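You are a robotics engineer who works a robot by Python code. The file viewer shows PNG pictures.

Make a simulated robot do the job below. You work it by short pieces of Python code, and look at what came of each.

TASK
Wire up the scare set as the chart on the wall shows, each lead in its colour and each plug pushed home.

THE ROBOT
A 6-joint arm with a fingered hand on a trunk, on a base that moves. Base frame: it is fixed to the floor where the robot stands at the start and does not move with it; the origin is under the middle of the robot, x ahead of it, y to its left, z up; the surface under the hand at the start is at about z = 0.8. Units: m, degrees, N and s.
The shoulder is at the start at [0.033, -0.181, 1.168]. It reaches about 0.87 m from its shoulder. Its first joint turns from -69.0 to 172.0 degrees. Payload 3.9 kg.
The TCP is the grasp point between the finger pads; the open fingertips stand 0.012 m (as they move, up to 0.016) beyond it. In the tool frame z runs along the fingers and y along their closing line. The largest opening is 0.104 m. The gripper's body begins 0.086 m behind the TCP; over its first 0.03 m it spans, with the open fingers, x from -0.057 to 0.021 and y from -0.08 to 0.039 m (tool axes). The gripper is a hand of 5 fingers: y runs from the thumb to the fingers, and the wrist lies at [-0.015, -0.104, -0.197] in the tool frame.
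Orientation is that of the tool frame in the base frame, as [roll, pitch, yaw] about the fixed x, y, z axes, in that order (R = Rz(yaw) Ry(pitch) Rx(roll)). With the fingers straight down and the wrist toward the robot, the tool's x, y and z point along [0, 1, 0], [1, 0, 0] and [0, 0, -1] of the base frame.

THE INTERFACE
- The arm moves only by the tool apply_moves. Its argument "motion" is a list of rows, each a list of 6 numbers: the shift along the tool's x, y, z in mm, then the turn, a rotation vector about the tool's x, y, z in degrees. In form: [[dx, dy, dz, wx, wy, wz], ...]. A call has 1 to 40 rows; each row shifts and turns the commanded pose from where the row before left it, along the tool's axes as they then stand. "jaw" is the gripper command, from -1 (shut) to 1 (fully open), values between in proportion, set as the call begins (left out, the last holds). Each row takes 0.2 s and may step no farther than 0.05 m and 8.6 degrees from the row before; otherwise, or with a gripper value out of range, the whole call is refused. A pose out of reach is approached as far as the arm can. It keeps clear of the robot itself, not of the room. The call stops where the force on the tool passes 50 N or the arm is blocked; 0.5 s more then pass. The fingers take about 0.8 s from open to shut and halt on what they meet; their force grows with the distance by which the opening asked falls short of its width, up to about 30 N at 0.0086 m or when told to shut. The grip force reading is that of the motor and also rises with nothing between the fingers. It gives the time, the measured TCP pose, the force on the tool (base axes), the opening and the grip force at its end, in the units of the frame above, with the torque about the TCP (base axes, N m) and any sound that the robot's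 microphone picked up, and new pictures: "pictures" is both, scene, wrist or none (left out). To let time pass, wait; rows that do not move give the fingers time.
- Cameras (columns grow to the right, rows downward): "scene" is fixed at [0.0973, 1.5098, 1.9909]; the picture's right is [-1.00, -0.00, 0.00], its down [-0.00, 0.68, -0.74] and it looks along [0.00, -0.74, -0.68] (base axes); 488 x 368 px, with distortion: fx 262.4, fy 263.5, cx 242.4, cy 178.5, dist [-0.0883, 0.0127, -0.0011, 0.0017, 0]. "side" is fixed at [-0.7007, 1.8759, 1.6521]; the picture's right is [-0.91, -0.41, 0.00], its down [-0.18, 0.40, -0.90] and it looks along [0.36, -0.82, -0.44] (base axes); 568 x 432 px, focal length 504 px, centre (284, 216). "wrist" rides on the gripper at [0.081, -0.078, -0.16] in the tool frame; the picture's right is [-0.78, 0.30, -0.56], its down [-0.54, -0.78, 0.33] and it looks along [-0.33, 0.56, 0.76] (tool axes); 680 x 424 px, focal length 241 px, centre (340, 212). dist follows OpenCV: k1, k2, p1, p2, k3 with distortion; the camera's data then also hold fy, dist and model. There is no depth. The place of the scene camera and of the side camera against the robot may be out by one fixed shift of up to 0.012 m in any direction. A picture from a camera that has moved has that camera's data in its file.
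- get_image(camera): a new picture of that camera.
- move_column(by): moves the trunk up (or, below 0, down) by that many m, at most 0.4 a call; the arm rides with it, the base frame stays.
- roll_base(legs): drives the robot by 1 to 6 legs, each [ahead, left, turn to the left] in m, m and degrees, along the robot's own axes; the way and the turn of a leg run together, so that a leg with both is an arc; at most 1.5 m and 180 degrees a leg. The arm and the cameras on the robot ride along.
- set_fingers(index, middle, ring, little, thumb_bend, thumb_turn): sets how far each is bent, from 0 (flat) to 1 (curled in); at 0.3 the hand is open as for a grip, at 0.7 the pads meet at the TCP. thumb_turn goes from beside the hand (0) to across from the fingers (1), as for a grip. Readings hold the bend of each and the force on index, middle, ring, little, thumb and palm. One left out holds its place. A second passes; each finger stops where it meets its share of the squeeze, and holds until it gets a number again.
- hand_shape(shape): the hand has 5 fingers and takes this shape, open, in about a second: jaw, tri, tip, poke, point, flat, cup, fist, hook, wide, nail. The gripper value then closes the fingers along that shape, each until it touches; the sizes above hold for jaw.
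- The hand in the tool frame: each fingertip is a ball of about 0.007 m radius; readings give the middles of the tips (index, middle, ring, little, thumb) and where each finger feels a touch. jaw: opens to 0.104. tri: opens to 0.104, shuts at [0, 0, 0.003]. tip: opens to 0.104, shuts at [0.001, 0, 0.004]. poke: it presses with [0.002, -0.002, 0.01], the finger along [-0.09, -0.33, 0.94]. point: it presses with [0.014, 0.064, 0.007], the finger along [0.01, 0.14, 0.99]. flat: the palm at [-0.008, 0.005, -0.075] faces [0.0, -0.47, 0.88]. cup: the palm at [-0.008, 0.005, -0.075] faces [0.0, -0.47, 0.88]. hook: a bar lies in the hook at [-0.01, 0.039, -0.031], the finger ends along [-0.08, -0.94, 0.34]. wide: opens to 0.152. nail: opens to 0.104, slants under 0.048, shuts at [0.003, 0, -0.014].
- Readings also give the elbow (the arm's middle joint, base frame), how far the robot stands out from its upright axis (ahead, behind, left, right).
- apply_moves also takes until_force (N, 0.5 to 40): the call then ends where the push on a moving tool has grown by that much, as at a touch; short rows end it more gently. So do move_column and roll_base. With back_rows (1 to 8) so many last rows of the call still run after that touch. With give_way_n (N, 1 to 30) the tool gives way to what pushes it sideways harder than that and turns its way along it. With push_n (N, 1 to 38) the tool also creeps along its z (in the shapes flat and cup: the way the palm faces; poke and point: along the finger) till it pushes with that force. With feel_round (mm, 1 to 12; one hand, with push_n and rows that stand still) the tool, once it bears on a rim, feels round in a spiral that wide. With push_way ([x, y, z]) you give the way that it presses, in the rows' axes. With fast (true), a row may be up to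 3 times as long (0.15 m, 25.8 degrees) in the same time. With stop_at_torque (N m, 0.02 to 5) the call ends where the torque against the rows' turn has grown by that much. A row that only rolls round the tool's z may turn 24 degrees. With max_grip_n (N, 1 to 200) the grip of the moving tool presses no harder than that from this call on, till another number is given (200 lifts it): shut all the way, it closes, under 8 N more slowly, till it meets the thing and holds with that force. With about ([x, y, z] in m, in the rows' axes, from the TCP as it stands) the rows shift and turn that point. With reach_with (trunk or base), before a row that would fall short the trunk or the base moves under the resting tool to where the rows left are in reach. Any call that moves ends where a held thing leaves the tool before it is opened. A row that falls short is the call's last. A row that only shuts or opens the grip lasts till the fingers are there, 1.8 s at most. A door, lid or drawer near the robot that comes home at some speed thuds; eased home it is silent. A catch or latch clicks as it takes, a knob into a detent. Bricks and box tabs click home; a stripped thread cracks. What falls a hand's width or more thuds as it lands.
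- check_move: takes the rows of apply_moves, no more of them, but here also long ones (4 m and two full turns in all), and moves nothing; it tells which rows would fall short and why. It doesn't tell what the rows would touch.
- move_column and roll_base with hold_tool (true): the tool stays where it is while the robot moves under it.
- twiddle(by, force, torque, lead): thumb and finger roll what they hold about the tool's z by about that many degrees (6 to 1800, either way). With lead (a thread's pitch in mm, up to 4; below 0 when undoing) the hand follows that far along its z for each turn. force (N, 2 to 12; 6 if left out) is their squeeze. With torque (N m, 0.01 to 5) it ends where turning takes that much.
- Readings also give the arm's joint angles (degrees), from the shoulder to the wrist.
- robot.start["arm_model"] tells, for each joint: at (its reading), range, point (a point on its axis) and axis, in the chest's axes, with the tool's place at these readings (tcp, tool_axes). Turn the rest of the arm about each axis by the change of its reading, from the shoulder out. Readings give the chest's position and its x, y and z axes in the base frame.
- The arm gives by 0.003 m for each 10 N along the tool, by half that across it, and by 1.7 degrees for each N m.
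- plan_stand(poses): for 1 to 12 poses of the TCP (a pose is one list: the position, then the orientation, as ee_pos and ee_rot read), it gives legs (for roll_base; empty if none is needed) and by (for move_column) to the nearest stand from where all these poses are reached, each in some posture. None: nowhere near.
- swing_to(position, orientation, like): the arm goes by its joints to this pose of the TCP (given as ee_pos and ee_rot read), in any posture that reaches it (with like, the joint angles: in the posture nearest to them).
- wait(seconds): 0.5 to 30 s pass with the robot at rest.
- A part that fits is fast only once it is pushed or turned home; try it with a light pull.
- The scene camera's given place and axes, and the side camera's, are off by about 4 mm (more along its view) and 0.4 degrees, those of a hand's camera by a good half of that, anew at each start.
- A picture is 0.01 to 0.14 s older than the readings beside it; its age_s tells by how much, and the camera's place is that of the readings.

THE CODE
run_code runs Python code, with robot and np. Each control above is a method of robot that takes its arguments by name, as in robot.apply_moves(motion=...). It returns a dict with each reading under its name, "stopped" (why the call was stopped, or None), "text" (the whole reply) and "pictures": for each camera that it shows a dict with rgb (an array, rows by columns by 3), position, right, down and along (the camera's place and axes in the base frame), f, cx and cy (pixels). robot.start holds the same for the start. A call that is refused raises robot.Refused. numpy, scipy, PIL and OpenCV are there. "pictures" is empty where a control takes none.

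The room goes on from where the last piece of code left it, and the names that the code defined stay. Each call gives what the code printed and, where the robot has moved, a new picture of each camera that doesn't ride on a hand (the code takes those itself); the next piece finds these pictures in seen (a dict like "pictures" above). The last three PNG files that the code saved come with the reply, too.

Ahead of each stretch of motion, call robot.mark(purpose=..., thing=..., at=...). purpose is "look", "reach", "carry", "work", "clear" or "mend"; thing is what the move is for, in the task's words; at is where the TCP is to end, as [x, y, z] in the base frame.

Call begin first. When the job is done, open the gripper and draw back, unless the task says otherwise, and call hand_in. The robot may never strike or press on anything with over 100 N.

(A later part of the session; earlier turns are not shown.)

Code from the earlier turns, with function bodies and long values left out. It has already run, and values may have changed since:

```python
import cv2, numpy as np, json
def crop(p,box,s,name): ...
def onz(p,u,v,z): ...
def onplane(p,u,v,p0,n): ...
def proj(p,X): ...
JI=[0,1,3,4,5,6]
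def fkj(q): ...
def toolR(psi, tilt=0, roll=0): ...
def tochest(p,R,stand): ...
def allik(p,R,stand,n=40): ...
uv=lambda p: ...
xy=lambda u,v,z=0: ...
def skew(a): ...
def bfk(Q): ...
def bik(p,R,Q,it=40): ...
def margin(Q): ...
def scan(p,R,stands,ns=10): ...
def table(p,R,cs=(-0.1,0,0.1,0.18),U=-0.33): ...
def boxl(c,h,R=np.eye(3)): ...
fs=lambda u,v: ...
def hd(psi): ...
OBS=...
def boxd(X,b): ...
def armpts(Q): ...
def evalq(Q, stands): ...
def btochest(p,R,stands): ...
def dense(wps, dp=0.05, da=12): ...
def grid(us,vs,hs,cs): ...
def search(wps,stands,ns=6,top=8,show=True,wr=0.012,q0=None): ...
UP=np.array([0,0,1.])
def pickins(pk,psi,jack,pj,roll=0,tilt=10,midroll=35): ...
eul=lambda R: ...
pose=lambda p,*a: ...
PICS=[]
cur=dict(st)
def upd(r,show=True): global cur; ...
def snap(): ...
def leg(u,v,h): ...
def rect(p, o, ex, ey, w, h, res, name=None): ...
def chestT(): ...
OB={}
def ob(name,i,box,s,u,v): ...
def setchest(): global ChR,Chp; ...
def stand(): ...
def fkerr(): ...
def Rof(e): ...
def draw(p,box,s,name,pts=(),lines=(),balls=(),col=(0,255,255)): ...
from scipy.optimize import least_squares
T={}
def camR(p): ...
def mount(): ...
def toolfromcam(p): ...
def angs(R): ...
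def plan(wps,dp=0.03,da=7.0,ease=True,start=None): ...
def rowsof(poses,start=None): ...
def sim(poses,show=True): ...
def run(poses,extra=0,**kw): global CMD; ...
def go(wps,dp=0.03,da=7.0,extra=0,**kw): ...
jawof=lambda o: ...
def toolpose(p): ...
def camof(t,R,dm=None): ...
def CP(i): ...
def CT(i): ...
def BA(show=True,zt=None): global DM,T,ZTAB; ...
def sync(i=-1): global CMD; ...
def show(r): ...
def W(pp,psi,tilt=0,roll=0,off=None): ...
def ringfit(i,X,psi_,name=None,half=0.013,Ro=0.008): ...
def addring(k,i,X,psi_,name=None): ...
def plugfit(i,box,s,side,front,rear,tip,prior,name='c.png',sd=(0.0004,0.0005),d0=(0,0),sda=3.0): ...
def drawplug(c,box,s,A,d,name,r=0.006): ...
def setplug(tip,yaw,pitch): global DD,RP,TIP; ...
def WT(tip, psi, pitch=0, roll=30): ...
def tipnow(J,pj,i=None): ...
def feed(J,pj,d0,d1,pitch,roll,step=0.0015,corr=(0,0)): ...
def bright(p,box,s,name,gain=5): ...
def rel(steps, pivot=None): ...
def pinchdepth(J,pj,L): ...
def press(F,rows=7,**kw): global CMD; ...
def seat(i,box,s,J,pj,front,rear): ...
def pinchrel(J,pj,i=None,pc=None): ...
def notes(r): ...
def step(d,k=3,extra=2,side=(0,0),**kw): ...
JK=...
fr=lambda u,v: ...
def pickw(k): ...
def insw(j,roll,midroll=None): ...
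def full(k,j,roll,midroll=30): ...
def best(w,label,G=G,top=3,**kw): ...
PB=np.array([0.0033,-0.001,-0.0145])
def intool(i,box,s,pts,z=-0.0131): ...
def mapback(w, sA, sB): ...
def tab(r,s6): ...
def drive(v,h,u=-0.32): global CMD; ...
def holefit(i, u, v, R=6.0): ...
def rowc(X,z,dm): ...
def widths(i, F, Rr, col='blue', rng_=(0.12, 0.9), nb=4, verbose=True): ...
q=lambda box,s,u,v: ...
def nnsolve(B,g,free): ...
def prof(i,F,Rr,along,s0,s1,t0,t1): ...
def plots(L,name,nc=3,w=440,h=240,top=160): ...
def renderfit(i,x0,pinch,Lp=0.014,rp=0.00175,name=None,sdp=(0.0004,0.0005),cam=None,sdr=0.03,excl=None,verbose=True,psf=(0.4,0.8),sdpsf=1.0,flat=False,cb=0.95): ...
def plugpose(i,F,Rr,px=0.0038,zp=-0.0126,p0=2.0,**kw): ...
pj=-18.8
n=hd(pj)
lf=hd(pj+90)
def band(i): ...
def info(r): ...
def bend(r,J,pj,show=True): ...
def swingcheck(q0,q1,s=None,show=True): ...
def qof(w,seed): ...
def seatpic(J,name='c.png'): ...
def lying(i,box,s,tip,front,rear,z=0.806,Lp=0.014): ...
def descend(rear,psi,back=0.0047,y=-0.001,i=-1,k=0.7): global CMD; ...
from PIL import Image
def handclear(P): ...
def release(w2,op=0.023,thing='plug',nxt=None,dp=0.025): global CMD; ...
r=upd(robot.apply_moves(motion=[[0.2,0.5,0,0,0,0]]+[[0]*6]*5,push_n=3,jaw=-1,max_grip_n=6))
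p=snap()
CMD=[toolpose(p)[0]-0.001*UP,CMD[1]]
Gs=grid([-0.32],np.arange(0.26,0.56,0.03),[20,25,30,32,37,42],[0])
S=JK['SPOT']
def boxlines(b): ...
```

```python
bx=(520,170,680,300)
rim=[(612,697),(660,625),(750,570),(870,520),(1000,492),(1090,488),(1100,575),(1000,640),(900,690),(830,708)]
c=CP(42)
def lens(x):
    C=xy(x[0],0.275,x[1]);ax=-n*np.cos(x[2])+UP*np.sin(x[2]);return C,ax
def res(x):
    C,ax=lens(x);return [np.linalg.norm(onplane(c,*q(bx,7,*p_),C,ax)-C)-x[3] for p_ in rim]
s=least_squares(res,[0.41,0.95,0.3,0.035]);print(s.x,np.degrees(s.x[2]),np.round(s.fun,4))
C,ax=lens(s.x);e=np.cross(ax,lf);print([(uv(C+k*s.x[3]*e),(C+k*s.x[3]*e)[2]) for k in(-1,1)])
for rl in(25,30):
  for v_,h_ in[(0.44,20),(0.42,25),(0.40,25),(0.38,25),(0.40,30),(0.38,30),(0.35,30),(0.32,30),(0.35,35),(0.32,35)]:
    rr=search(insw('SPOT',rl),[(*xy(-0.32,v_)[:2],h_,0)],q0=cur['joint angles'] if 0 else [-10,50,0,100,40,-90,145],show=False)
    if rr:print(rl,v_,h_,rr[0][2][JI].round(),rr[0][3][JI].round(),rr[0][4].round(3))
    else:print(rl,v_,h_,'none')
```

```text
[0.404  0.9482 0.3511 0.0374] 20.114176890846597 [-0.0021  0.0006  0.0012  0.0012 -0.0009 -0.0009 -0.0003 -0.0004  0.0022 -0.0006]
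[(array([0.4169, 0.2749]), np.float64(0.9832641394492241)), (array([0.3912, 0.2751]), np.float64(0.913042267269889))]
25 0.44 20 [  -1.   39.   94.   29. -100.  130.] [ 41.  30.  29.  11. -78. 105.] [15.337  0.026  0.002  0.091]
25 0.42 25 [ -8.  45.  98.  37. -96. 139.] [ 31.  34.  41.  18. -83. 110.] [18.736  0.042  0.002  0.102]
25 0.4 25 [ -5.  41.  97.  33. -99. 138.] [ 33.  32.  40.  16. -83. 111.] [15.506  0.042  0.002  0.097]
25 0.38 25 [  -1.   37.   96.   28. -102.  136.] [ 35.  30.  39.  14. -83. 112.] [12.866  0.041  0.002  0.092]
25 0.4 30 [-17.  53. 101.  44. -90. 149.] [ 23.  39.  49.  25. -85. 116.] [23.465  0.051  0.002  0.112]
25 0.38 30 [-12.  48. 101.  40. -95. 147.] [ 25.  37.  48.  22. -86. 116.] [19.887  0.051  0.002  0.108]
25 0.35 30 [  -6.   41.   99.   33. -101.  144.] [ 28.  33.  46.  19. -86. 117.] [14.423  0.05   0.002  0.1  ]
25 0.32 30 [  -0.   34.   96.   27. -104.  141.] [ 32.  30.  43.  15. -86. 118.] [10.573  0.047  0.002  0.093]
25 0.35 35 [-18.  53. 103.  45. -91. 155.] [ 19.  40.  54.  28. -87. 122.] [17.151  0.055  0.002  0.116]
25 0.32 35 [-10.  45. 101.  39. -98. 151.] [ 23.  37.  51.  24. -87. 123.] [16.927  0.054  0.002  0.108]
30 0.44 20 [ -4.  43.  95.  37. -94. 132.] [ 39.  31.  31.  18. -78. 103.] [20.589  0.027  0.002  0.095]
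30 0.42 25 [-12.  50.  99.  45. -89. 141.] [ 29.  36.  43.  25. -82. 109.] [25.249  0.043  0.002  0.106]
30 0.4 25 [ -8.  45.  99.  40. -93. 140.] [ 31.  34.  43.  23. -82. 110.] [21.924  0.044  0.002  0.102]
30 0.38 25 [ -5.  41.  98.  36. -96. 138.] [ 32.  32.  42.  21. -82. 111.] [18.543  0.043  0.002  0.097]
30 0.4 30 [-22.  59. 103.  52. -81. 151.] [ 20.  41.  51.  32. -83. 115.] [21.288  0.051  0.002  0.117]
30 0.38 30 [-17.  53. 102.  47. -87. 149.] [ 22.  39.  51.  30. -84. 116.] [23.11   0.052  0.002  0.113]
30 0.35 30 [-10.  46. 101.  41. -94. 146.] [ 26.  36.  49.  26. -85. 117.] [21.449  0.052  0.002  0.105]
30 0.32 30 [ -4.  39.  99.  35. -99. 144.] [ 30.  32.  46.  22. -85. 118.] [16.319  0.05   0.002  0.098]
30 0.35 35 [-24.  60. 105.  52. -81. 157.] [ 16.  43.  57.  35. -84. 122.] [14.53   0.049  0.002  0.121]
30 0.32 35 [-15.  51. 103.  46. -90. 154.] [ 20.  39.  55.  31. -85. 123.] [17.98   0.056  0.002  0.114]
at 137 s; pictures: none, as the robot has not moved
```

```python
S=JK['SPOT'].copy();p0=CMD[0].copy();a0=angs(CMD[1]);pin0=p0+CMD[1]@PB
lift=[(p0+0.008*k*UP,CMD[1]) for k in(1,2,3)]
for v_,h_,dl,up,tl,rl in[(0.38,30,0.155,0.035,8,25),(0.38,30,0.15,0.035,5,25),(0.37,30,0.16,0.04,10,25),(0.39,30,0.15,0.035,8,25)]:
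    sB=np.array([*xy(-0.32,v_)[:2],h_,0]);lookB=W(S-dl*n+up*UP,pj,tl,rl,PB);look=mapback(lookB,stand(),sB)
    mid=W(xy(0.285,0.56,0.872),0.6*a0[0]+0.4*pj,tl*0.3,11,PB)
    P=lift+plan([(p0+0.045*UP-0.008*n,a0[0]-3,0,0),mid,look],start=lift[-1]);print(v_,h_,uv(look[0]),look[1:]);Q=sim(P);print(handclear(P).round(3))
    # insertion at the new stand
    for tl2 in(0,10):
        rr=search([lookB,W(S-0.08*n,pj,0,rl,PB),W(S-0.045*n,pj,0,rl,PB),W(S-0.025*n,pj,tl2,rl,PB)],[sB],q0=Q[-1],show=False);print('   ',rr[0][3][JI].round(),rr[0][4].round(3))
```

```text
0.38 30 [0.2607 0.4697] (np.float64(-16.400000000000002), 8, 25)
rows 17 min margin,sv,room,own [16.7047  0.0637  0.0923  0.0539] max step 8.9 end [-16.  48. 104.  34. -91. 154.]
[0.013 0.021 0.022 0.024 0.03  0.046 0.063 0.066 0.063 0.065 0.071 0.073 0.074 0.075 0.076 0.076 0.076]
    [ 25.  37.  48.  22. -85. 116.] [18.127  0.05   0.001  0.107]
    [ 15.  37.  61.  21. -82. 129.] [18.127  0.063  0.018  0.109]
0.38 30 [0.265  0.4698] (np.float64(-16.400000000000002), 5, 25)
rows 17 min margin,sv,room,own [15.403   0.0645  0.0923  0.0539] max step 8.6 end [-13.  48. 102.  37. -93. 150.]
[0.013 0.021 0.022 0.024 0.03  0.046 0.063 0.066 0.063 0.064 0.07  0.073 0.074 0.075 0.076 0.076 0.076]
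    [ 25.  37.  48.  22. -85. 116.] [21.627  0.05   0.001  0.107]
    [ 15.  37.  61.  21. -82. 129.] [21.627  0.063  0.018  0.109]
0.37 30 [0.2558 0.4796] (np.float64(-16.400000000000002), 10, 25)
rows 17 min margin,sv,room,own [16.4535  0.0642  0.0923  0.0539] max step 9.0 end [-15.  45. 106.  30. -93. 156.]
[0.013 0.021 0.022 0.024 0.03  0.046 0.063 0.065 0.063 0.066 0.072 0.074 0.076 0.078 0.079 0.08  0.081]
    [ 26.  35.  47.  21. -85. 116.] [16.453  0.05   0.001  0.105]
    [ 17.  36.  60.  20. -82. 129.] [16.453  0.063  0.018  0.106]
0.39 30 [0.2662 0.4599] (np.float64(-16.400000000000002), 8, 25)
rows 17 min margin,sv,room,own [17.1702  0.061   0.0923  0.0539] max step 9.0 end [-17.  50. 104.  36. -89. 154.]
[0.013 0.021 0.022 0.024 0.03  0.046 0.063 0.066 0.063 0.064 0.071 0.073 0.074 0.075 0.076 0.076 0.076]
    [ 24.  38.  48.  23. -85. 116.] [17.618  0.05   0.001  0.11 ]
    [ 14.  38.  61.  22. -81. 129.] [17.618  0.061  0.018  0.111]
at 137 s; pictures: none, as the robot has not moved
```

```python
v_,h_,dl,up,tl,rl=0.385,30,0.155,0.035,8,25
sB=np.array([*xy(-0.32,v_)[:2],h_,0]);lookB=W(S-dl*n+up*UP,pj,tl,rl,PB);look=mapback(lookB,stand(),sB)
mid=W(xy(0.285,0.56,0.872),0.6*a0[0]+0.4*pj,tl*0.3,11,PB)
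robot.mark(purpose='carry',thing='second red plug',at=lookB[0].tolist())
r=run(lift);notes(r)
ok=lambda r:r['stopped'] is None and min(r['finger forces'][0],r['finger forces'][4])>1.5
if ok(r):
    r=go([(p0+0.045*UP-0.008*n,a0[0]-3,0,0),mid,look]);notes(r);show(r)
    if ok(r):r=drive(v_,h_);show(r)
p=snap();crop(p,(285,215,355,270),14,'a.png');Image.fromarray(p['rgb']).resize((1360,848),Image.LANCZOS).save('b.png');print(proj(CP(-1),S))
```

```text
t 137.9 stop None pos [1.0182, 0.2891, 0.8165] rot [179.1, 0.2, 60.4] F [0.1, 0.2, 1.1] T [0.01, -0.03, 0.02] open 0.0017 grip 3.1 q [18.6, 16.6, 0.0, 59.8, -19.0, -60.1, 66.2] 
  meas-cmd mm [-0.7 -0.6  0.9] angs [60.4 -0.2 -0.9] tips [[0.0039, 0.0063, -0.0127], [-0.0084, -0.0039, -0.054], [0.0031, -0.0123, -0.0152]] ff [2.3, 0.0, 0.0, 0.1, 2.2, 0.0]
rows 14 min margin,sv,room,own [16.8983  0.0618  0.1018  0.0557] max step 9.0 end [-17.  49. 105.  35. -90. 155.]
t 141.7 stop None pos [0.8716, 0.1633, 0.8728] rot [-155.0, -7.0, -19.6] F [-0.7, -0.2, 0.0] T [0.01, -0.02, 0.01] open 0.0001 grip 3.2 q [-17.7, 49.8, 0.0, 105.4, 35.7, -90.5, 155.4] 
  meas-cmd mm [-1.9  0.6  1.4] angs [-16.3   7.7  24.8] tips [[0.0039, 0.0063, -0.0127], [-0.0084, -0.0039, -0.054], [0.0016, -0.011, -0.0142]] ff [2.7, 0.0, 0.0, 0.0, 2.8, 0.0]
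{'finger forces': [2.7, 0.0, 0.0, 0.0, 2.8, 0.0], 'touch': [[0.0035, 0.0016, -0.0119], None, None, None, [0.0033, -0.0059, -0.0122]], 'mean force': None, 'bend': [0.75, 0.97, 0.99, 1.0, 0.5, 1.0]} [[0.0039, 0.0063, -0.0127], [0.0016, -0.011, -0.0142]]
t 144.1 stop None pos [0.8106, -0.0077, 0.8729] rot [-154.9, -7.0, -21.9] F [-0.6, -0.5, 0.9] T [0.0, 0.01, -0.03] open 0.0001 grip 3.3 q [-17.6, 49.9, 0.0, 105.4, 35.6, -90.6, 155.3] 
  stand [-0.3144  0.3871] 29.8 meas-cmd [-2.   2.7  1.5] ff [2.8, 0.0, 0.1, 0.0, 2.9, 0.0]
{'finger forces': [2.8, 0.0, 0.1, 0.0, 2.9, 0.0], 'touch': [[0.003, 0.0012, -0.0121], None, None, None, [0.002, -0.0059, -0.0118]], 'mean force': None, 'bend': [0.75, 0.97, 0.99, 1.0, 0.5, 1.0]} [[0.0039, 0.0063, -0.0127], [0.0016, -0.011, -0.0142]]
pic 54
[153.7262 151.1635]
at 144 s; pictures: scene, side, a.png, b.png
```

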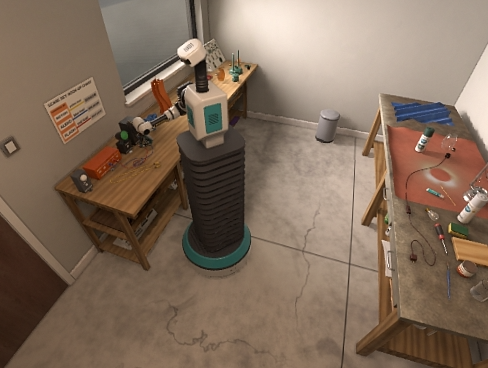

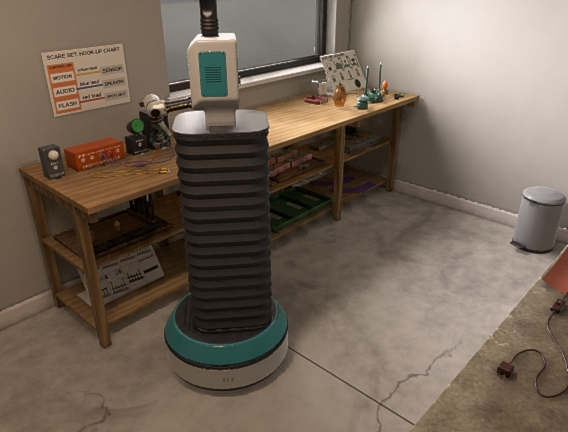

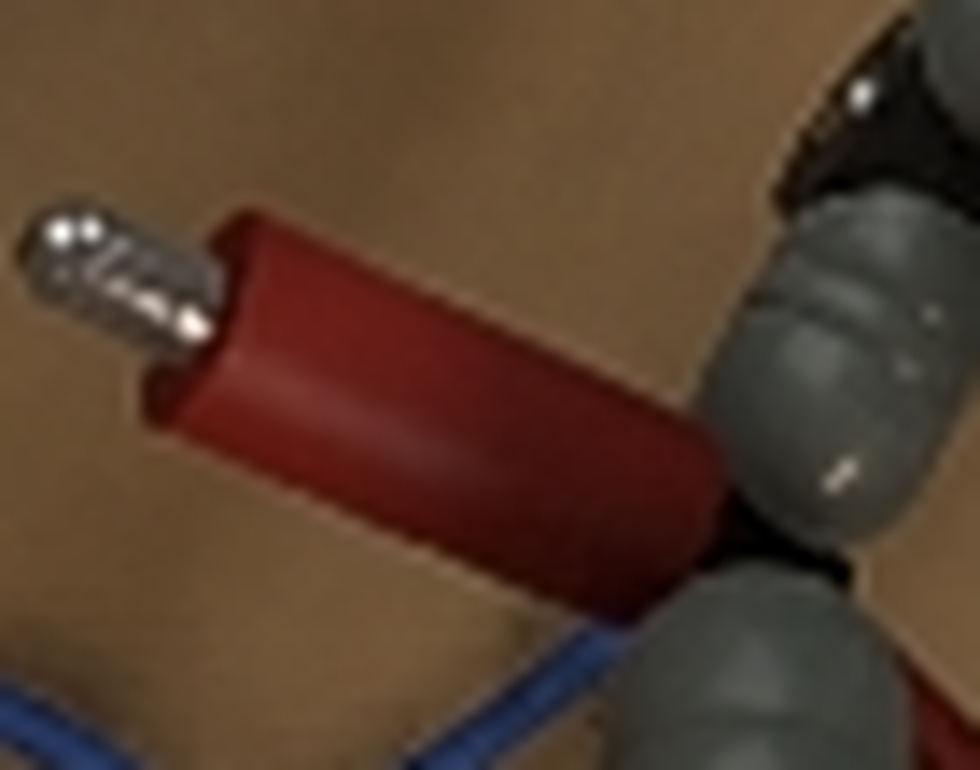

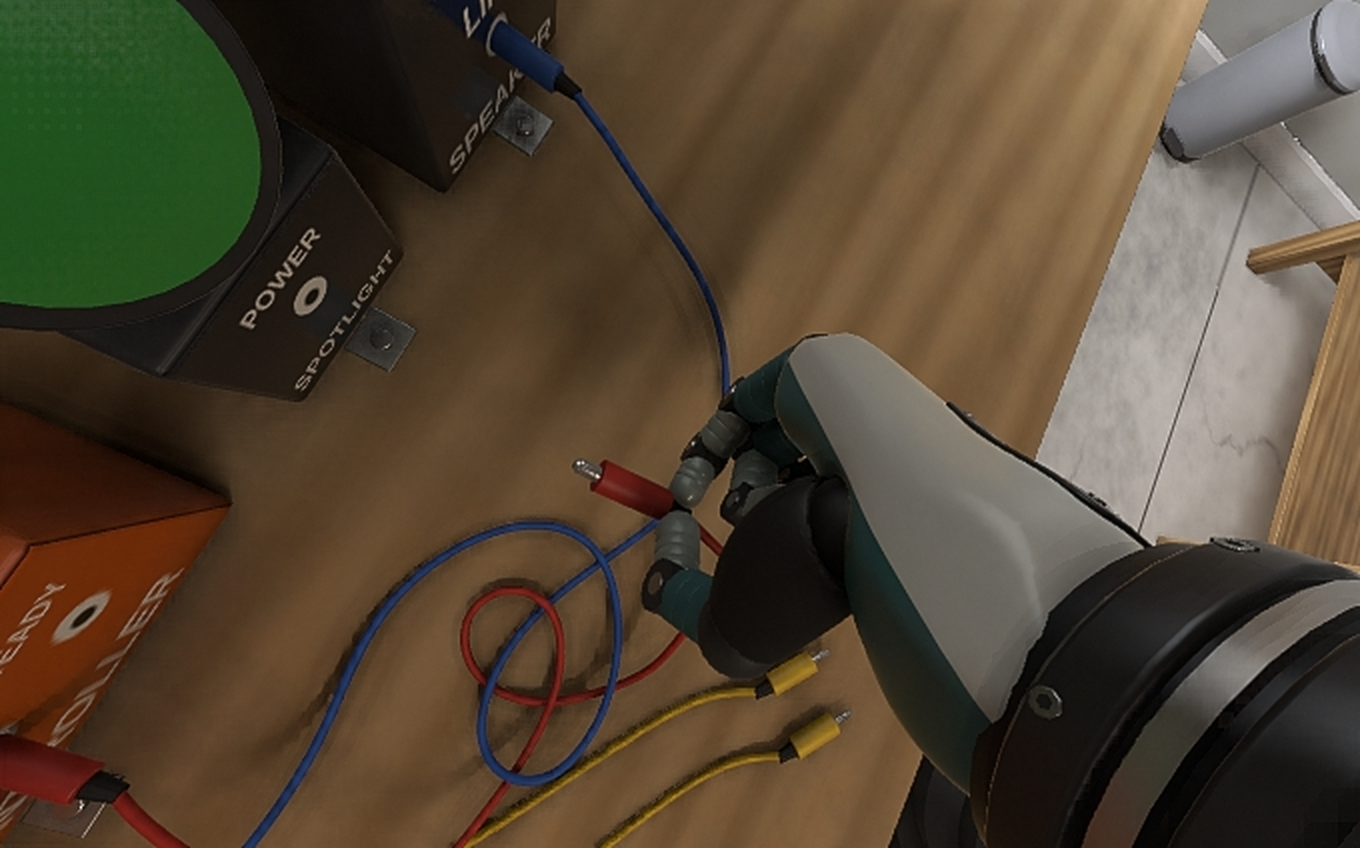

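```python
u,v,_=holefit(54,155.3,148.2);print(u,v,_);OB['SPOT']=[(54,u,v)]
u,v=proj(CP(54),T['STEADY']);print(u,v);u,v,_=holefit(54,u,v);OB['STEADY'].append((54,u,v));print(u,v)
print('SPOT',onz(CP(54),*OB['SPOT'][0][1:],0.850),[proj(CP(54),T[k]) for k in('tabA','tabB','spkBL')])
box=(285,215,355,270)
for p0_ in(0,3,7):
    A,d,x=plugpose(54,q(box,14,195,318),q(box,14,680,530),p0=p0_,zp=-0.0118,sdr=0.05,psf=(0.42,0.6),sdpsf=0.3,Lp=0.0095,rp=0.00275)
crop(PICS[54],(70,60,220,210),7,'a.png');crop(PICS[54],(215,0,295,100),10,'b.png');crop(PICS[43],(550,240,610,290),16,'c.png')
```

```text
155.95784418356456 148.44530416221986 42
44.23834146213852 307.00491677618413
41.92545801791256 308.5289019121622
SPOT [ 0.9529 -0.0666  0.85  ] [array([277.5219,  62.1081]), array([266.7193,  78.3502]), array([223.5255,  97.5878])]
54 front x 37.1 yaw -6.0 pitch 1.4 pinch -3.1 -11.4 r 5.82 psf 0.42 0.55 L 9.5 | sd pitch 0.2 tip [ 46.6  -7.6 -10.3] rms 0.8
54 front x 37.0 yaw -5.8 pitch 1.8 pinch -3.0 -11.1 r 5.84 psf 0.42 0.56 L 9.5 | sd pitch 0.2 tip [46.4 -7.3 -9.7] rms 0.9
54 front x 36.9 yaw -5.6 pitch 2.3 pinch -3.0 -11.0 r 5.85 psf 0.42 0.55 L 9.5 | sd pitch 0.2 tip [46.3 -7.1 -9.3] rms 0.9
at 144 s; pictures: a.png, b.png, c.png
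```

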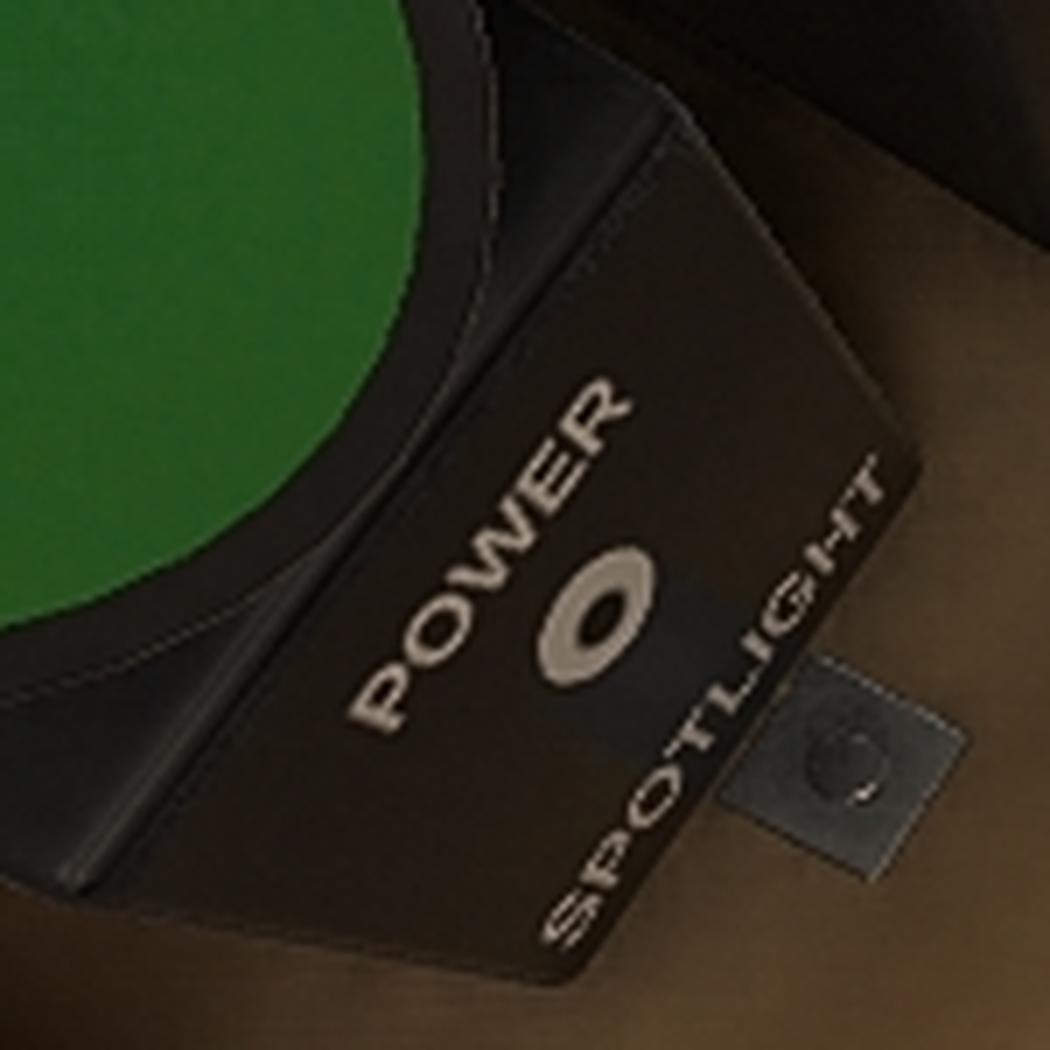

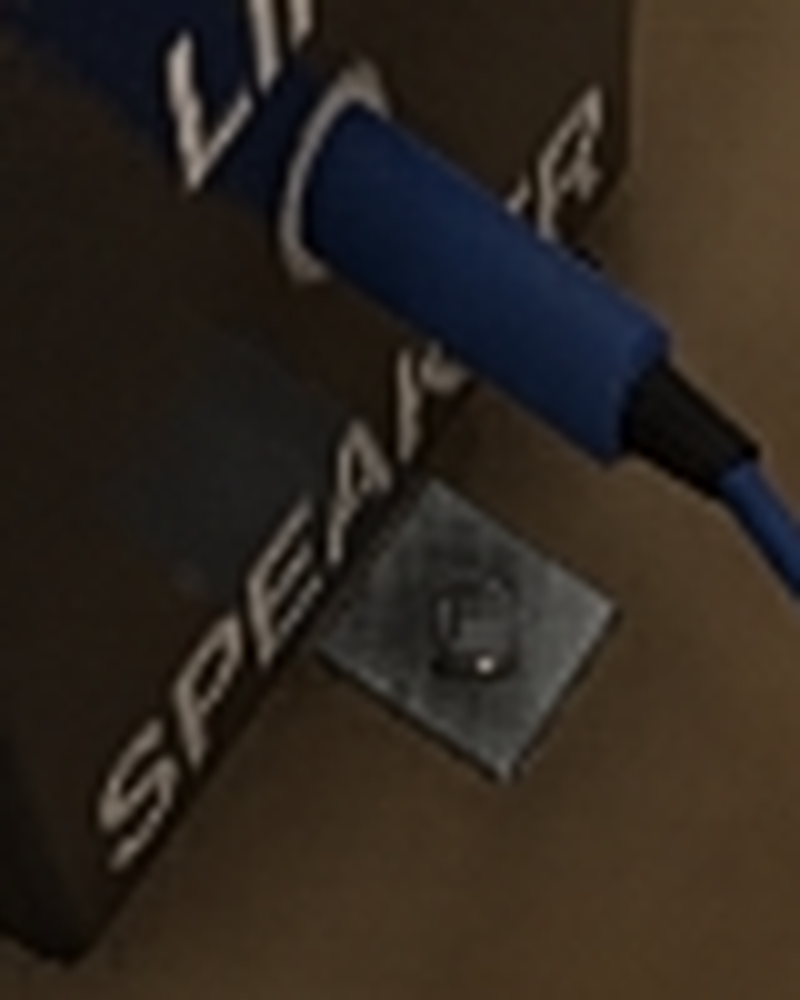

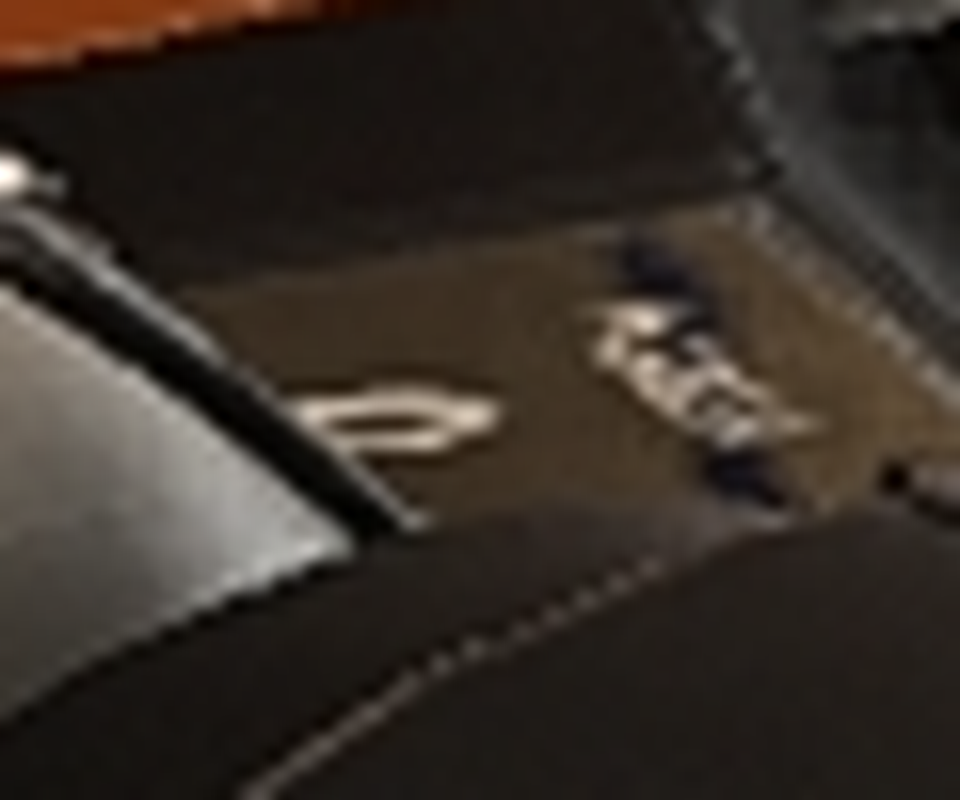

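```python
bA=(70,60,220,210);bB=(215,0,295,100)
ob('tabA',54,bB,10,622,607);ob('tabB',54,bB,10,507,783)
ob('SPOT',43,(550,240,610,290),16,385,427)
ob('stA',54,bA,7,971,737);ob('stB',54,bA,7,874,882)
BA(show=['SPOT','STEADY','tabA','tabB'],zt=(0.7999,0.0005))
c=CP(54);print('pose shift',(PICS[54]['pose'][0]-toolpose(PICS[54])[0])*1e3)
S=onz(c,*OB['SPOT'][0][1:],0.850);print(S,uv(S))
a_,b_=[onz(c,*q(bA,7,*p_),0.800) for p_ in[(585,965),(912,490)]];print('bottom edge',uv(a_),uv(b_),np.degrees(np.arctan2(*(a_-b_)[1::-1]))-90)
a_,b_=[onz(c,*q(bA,7,*p_),0.8022) for p_ in[(874,882),(971,737)]];print('tab',uv(a_),uv(b_),uv((a_+b_)/2))
zt_=onplane(c,*q(bA,7,90,885),S+0.002*n,n)[2];a_,b_=[onz(c,*q(bA,7,*p_),zt_) for p_ in[(90,885),(672,120)]];print('top edge',zt_,uv(a_),uv(b_),np.degrees(np.arctan2(*(a_-b_)[1::-1]))-90)
rim54=[(0,700),(130,660),(250,600),(330,535),(400,460),(455,360),(487,260),(496,160),(485,40)]
def res(x):
    C=xy(x[0],x[4],x[1]);ax=-n*np.cos(x[2])+UP*np.sin(x[2])
    return [np.linalg.norm(onplane(CP(42),*q(bx,7,*p_),C,ax)-C)-x[3] for p_ in rim]+[2*(np.linalg.norm(onplane(c,*q(bA,7,*p_),C,ax)-C)-x[3]) for p_ in rim54]+[(x[4]-uv(S)[1])]
s=least_squares(res,[0.41,0.95,0.3,0.035,0.275]);print(s.x,np.degrees(s.x[2]),np.round(s.fun,4))
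x=s.x;print('rim low',x[0]-x[3]*np.sin(x[2]),x[1]-x[3]*np.cos(x[2]),'top',x[0]+x[3]*np.sin(x[2]),x[1]+x[3]*np.cos(x[2]))
```

```text
cost 31.2 n 155 mount mm [ 0.1 -1.5  2.1] deg [-0.12  0.14 -0.02] sd [0.4 0.4 0.6] table 0.8001 0.4
SPOT [ 0.9517 -0.0666  0.8507] [0.5 0.5 1.2] [(54, 0.1, 0.0), (43, 0.0, -0.2)]
STEADY [0.9927 0.0514 0.85  ] [0.4 0.3 0.6] [(33, -0.1, 0.1), (1, 0.2, -0.0), (2, -0.1, 0.1), (40, 0.0, 0.1), (45, -0.0, 0.0), (54, 0.0, -0.1)]
tabA [ 0.8858 -0.1942  0.801 ] [0.4 0.4 1. ] [(18, -0.2, -0.1), (19, 0.2, -0.1), (24, 0.1, 0.1), (54, -0.1, 0.2)]
tabB [ 0.8933 -0.1723  0.8009] [0.4 0.4 1. ] [(18, 0.1, 0.0), (19, -0.3, 0.0), (54, 0.1, -0.1)]
pose shift [-0.3625 -0.1814 -0.4063]
[ 0.952  -0.0668  0.85  ] [0.4082 0.272 ]
bottom edge [0.4106 0.31  ] [0.4098 0.2345] -19.092194530258922
tab [0.3868 0.2838] [0.3864 0.2605] [0.3866 0.2722]
top edge 0.8857893262267239 [0.4104 0.3115] [0.4093 0.232 ] -19.343317511345333
[0.406  0.9495 0.3306 0.0368 0.2717] 18.939628545248517 [-0.      0.0011  0.0016  0.0017 -0.0006 -0.0013 -0.0018 -0.0005  0.0039  0.0021 -0.0009 -0.0003  0.0002 -0.0001  0.0002 -0.0002 -0.0003 -0.0006 -0.001
 -0.0003]
rim low 0.394102610866972 0.9147485117819912 top 0.417982212993307 0.9843380252188577
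at 144 s; pictures: none, as the robot has not moved
```

```python
setplug((46.6,-7.6,-10.3),-5.9,1.6);J=S.copy();T['SPOT']=S.copy();roll=27
sync(54)
w=WT(J-0.030*n,pj,1.5,roll);print(w)
robot.mark(purpose='carry',thing='second red plug',at=WT(J+0.0095*n,pj,1.5,roll)[0].tolist())
wm=WT(J-0.065*n+0.012*UP,pj,4,roll)
r=go([wm,w],dp=0.02);notes(r);show(r)
p=snap();tipnow(J,pj,-1);crop(p,(240,180,380,290),8,'a.png');Image.fromarray(p['rgb']).resize((1360,848),Image.LANCZOS).save('b.png');print(proj(CP(-1),J),proj(CP(-1),T['stA']),proj(CP(-1),T['stB']) ) if 'stA' in T else None
```

```text
(array([ 0.8805, -0.0395,  0.8372]), np.float64(-24.657823867316445), np.float64(0.2660240290021847), np.float64(27.09045585016836))
rows 6 min margin,sv,room,own [18.5304  0.0637  0.0451  0.1194] max step 7.3 end [  5.  42.  74.  35. -90. 134.]
t 146.2 stop None pos [0.8819, -0.039, 0.8365] rot [-153.0, -0.6, -24.9] F [0.2, -0.1, -0.7] T [0.03, 0.0, 0.01] open 0.0001 grip 3.5 q [4.8, 42.5, 0.0, 74.1, 35.0, -89.7, 134.9] 
  meas-cmd mm [ 1.4  0.5 -0.7] angs [-24.6   0.7  27. ] tips [[0.0039, 0.0063, -0.0127], [-0.0084, -0.0039, -0.054], [0.0016, -0.011, -0.0142]] ff [2.7, 0.1, 0.0, 0.1, 2.7, 0.1]
{'finger forces': [2.7, 0.1, 0.0, 0.1, 2.7, 0.1], 'touch': [[0.004, 0.0014, -0.0113], None, None, None, [0.003, -0.0059, -0.012]], 'mean force': None, 'bend': [0.75, 0.97, 0.99, 1.0, 0.5, 1.0]} [[0.0039, 0.0063, -0.0127], [0.0016, -0.011, -0.0142]]
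pic 55
  tip vs jack: depth -29.7 left 0.1 up 0.0 | axis yaw -0.1 pitch 1.9 | F along 0.2 left -0.0 up -0.7
at 146 s; pictures: scene, side, a.png, b.png
```

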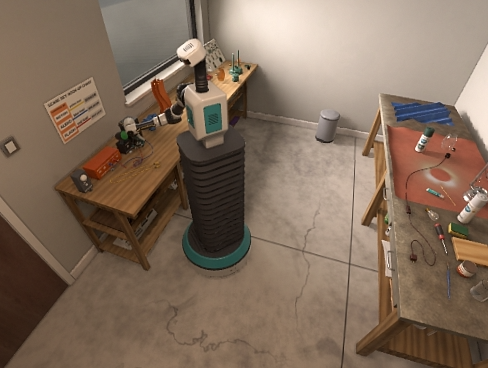

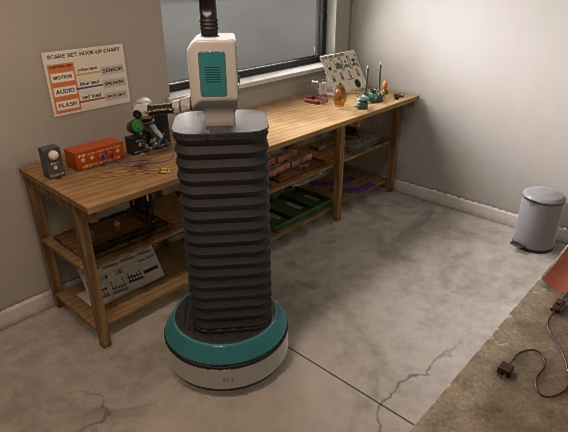

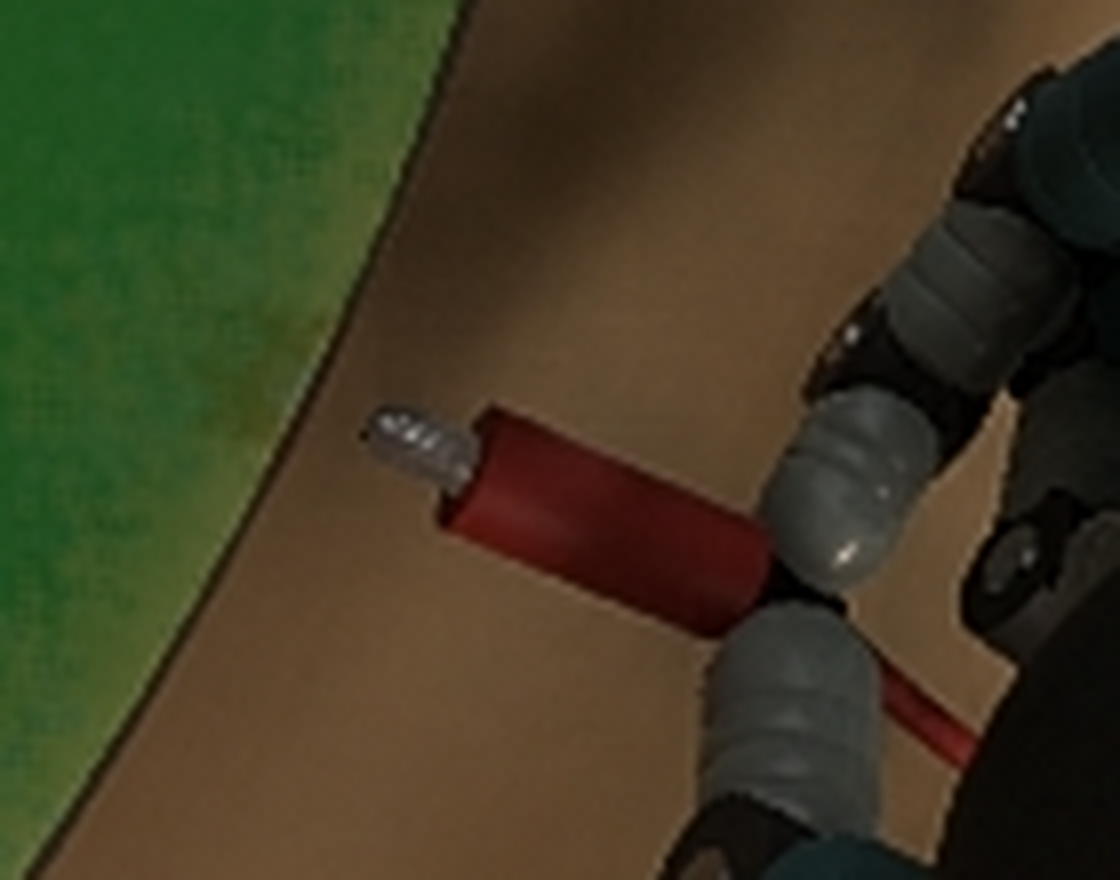

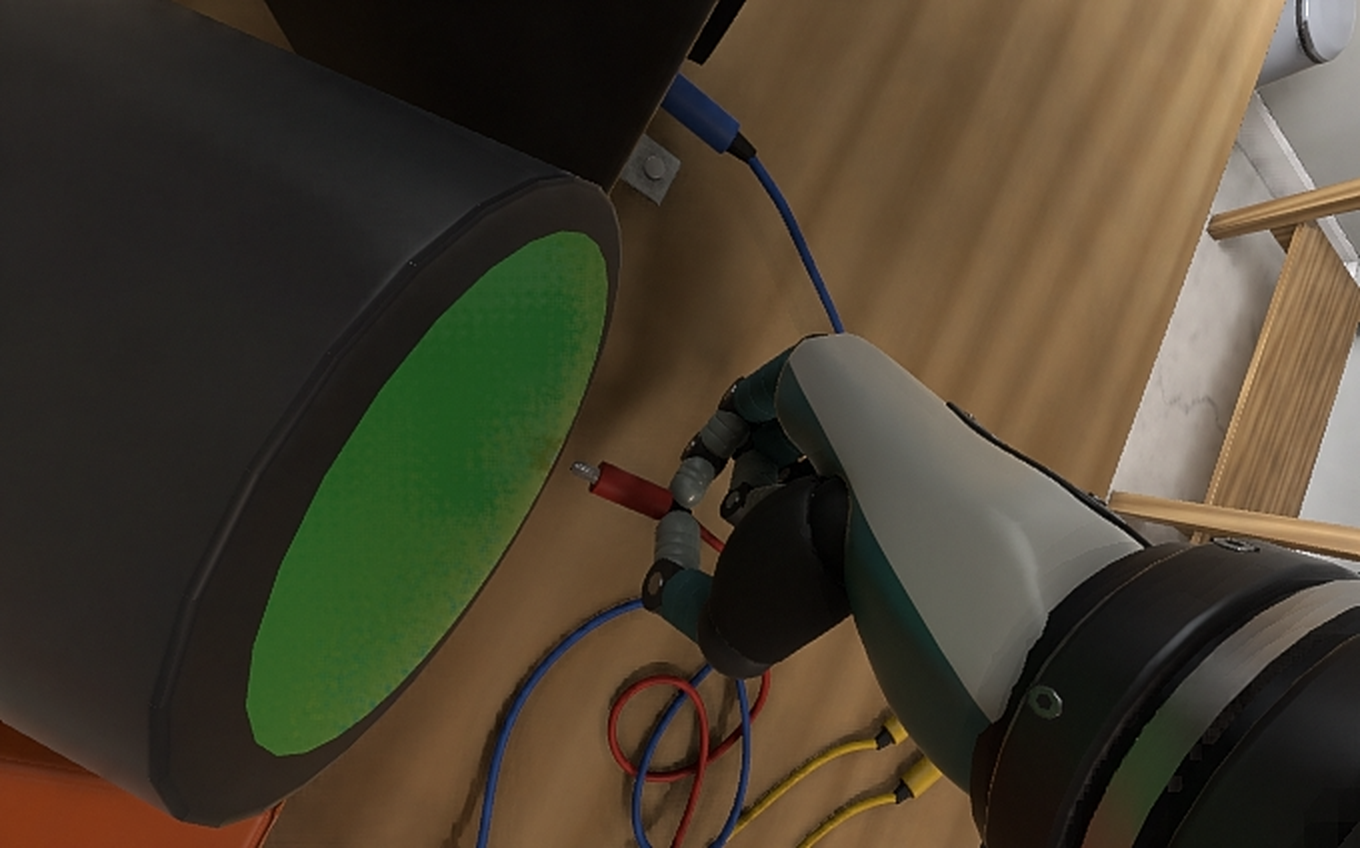

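```python
for p0_ in(0,3):
    A,d,x=plugpose(55,q((240,180,380,290),8,465,466),q((240,180,380,290),8,740,585),p0=p0_,zp=-0.0118,sdr=0.05,psf=(0.42,0.6),sdpsf=0.3,Lp=0.0095,rp=0.00275)
print(CP(55)['position'],uv(CP(55)['position']),[proj(CP(55),T[k]) for k in('tabA','tabB')])
bT=(305,62,350,107);crop(PICS[55],bT,20,'a.png')
```

```text
55 front x 37.2 yaw -6.2 pitch 4.2 pinch -3.4 -12.2 r 5.74 psf 0.42 0.64 L 9.5 | sd pitch 0.2 tip [46.6 -8.1 -9. ] rms 0.9
55 front x 37.2 yaw -6.1 pitch 4.3 pinch -3.4 -12.2 r 5.75 psf 0.42 0.64 L 9.5 | sd pitch 0.2 tip [46.6 -8.  -9. ] rms 0.9
[ 0.9511 -0.0755  1.0131] [0.4101 0.2634] [array([341.4912,  81.183 ]), array([330.4053, 102.4791])]
at 146 s; pictures: a.png
```

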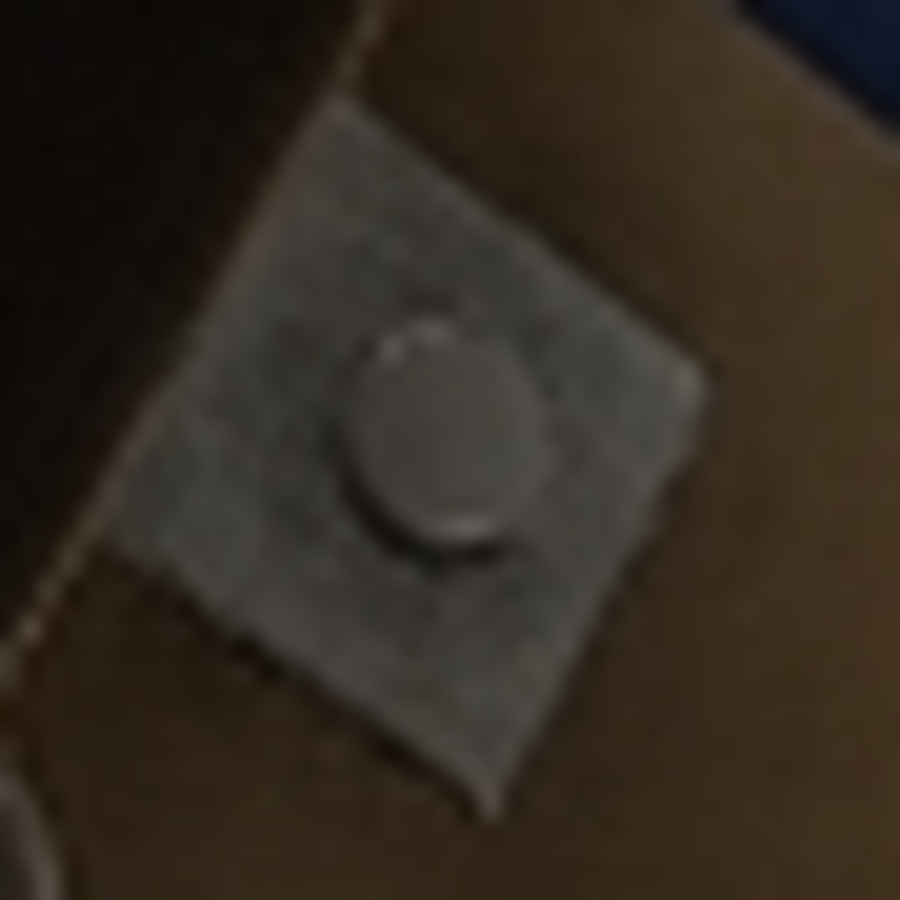

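```python
ob('tabA',55,bT,20,718,378);ob('tabB',55,bT,20,492,826)
BA(show=['SPOT','tabA','tabB'],zt=(0.7999,0.0005))
J=onz(CP(54),*OB['SPOT'][0][1:],0.8501);T['SPOT']=J.copy();setplug((46.6,-8.0,-9.1),-6.1,3.8);tipnow(J,pj,55)
t_,R_=PICS[55]['pose'];print((t_-CMD[0])*1e3);CMD=[CMD[0]+0.8*(t_-CMD[0]),R_.copy()]
robot.mark(purpose='work',thing='red plug into the spotlight',at=WT(J+0.0095*n,pj,1.5,roll)[0].tolist())
P=plan([WT(J-0.008*n,pj,1.5,roll)],dp=0.006,ease=False)+feed(J,pj,-0.008,0.006,1.5,roll);assert sim(P) is not None
r=run(P,until_force=2);notes(r);show(r);tipnow(J,pj);bend(r,J,pj)
p=snap();tipnow(J,pj,-1);crop(p,(240,180,380,290),8,'a.png');Image.fromarray(p['rgb']).resize((1360,848),Image.LANCZOS).save('b.png')
```

```text
cost 33.3 n 159 mount mm [ 0.1 -1.6  2.2] deg [-0.13  0.13 -0.02] sd [0.4 0.4 0.6] table 0.8001 0.4
SPOT [ 0.9517 -0.0665  0.8507] [0.5 0.5 1.2] [(54, 0.1, 0.0), (43, 0.0, -0.2)]
tabA [ 0.8859 -0.1943  0.8008] [0.3 0.4 0.9] [(18, -0.3, -0.2), (19, 0.2, -0.1), (24, 0.1, 0.0), (54, -0.1, 0.1), (55, 0.1, 0.3)]
tabB [ 0.8935 -0.1722  0.8002] [0.4 0.4 0.9] [(18, 0.2, 0.1), (19, -0.3, 0.1), (54, 0.0, 0.1), (55, 0.1, -0.4)]
  tip vs jack: depth -29.6 left 0.7 up -0.9 | axis yaw 1.0 pitch -0.0 | F along 0.2 left -0.0 up -0.7
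[ 0.2665 -0.0539 -0.2115]
rows 13 min margin,sv,room,own [25.6944  0.0657  0.0167  0.1149] max step 1.8 end [ 14.  40.  62.  30. -87. 129.]
t 149.4 stop stopped in row 13: the force on the tool changed by as much as was asked; the commanded pose now lies on the row's line, as far along as the tool got pos [0.912, -0.0487, 0.836] rot [-152.8, -1.8, -25.6] F [-0.1, 0.2, -0.6] T [-0.02, -0.02, 0.02] open 0.0001 grip 3.3 q [13.1, 40.6, 0.0, 63.2, 30.8, -87.2, 129.5] 
  meas-cmd mm [-2.9  2.3 -0.7] angs [-24.7   2.   27.2] tips [[0.0039, 0.0063, -0.0127], [-0.0084, -0.0039, -0.054], [0.0016, -0.011, -0.0142]] ff [2.9, 0.0, 0.1, 0.0, 2.9, 0.0]
  NOTE ["stopped in row 13: the force on the tool changed by as much as was asked; the commanded pose now lies on the row's line, as far along as the tool got"]
{'finger forces': [2.9, 0.0, 0.1, 0.0, 2.9, 0.0], 'touch': [[0.0045, 0.0009, -0.0121], None, None, None, [0.0025, -0.0062, -0.0112]], 'mean force': None, 'bend': [0.75, 0.97, 0.99, 1.0, 0.5, 1.0]} [[0.0039, 0.0063, -0.0127], [0.0016, -0.011, -0.0142]]
  tip vs jack: depth 2.6 left 1.6 up -0.9 | axis yaw 0.3 pitch 1.2 | F along -0.2 left 0.2 up -0.6
  F along -0.2 left 0.2 up -0.6 | moment at the hole: about left -0.052 about up 0.013
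pic 56
  tip vs jack: depth 2.3 left 1.0 up -0.4 | axis yaw 0.3 pitch 1.2 | F along -0.2 left 0.2 up -0.6
at 149 s; pictures: scene, side, a.png, b.png
```

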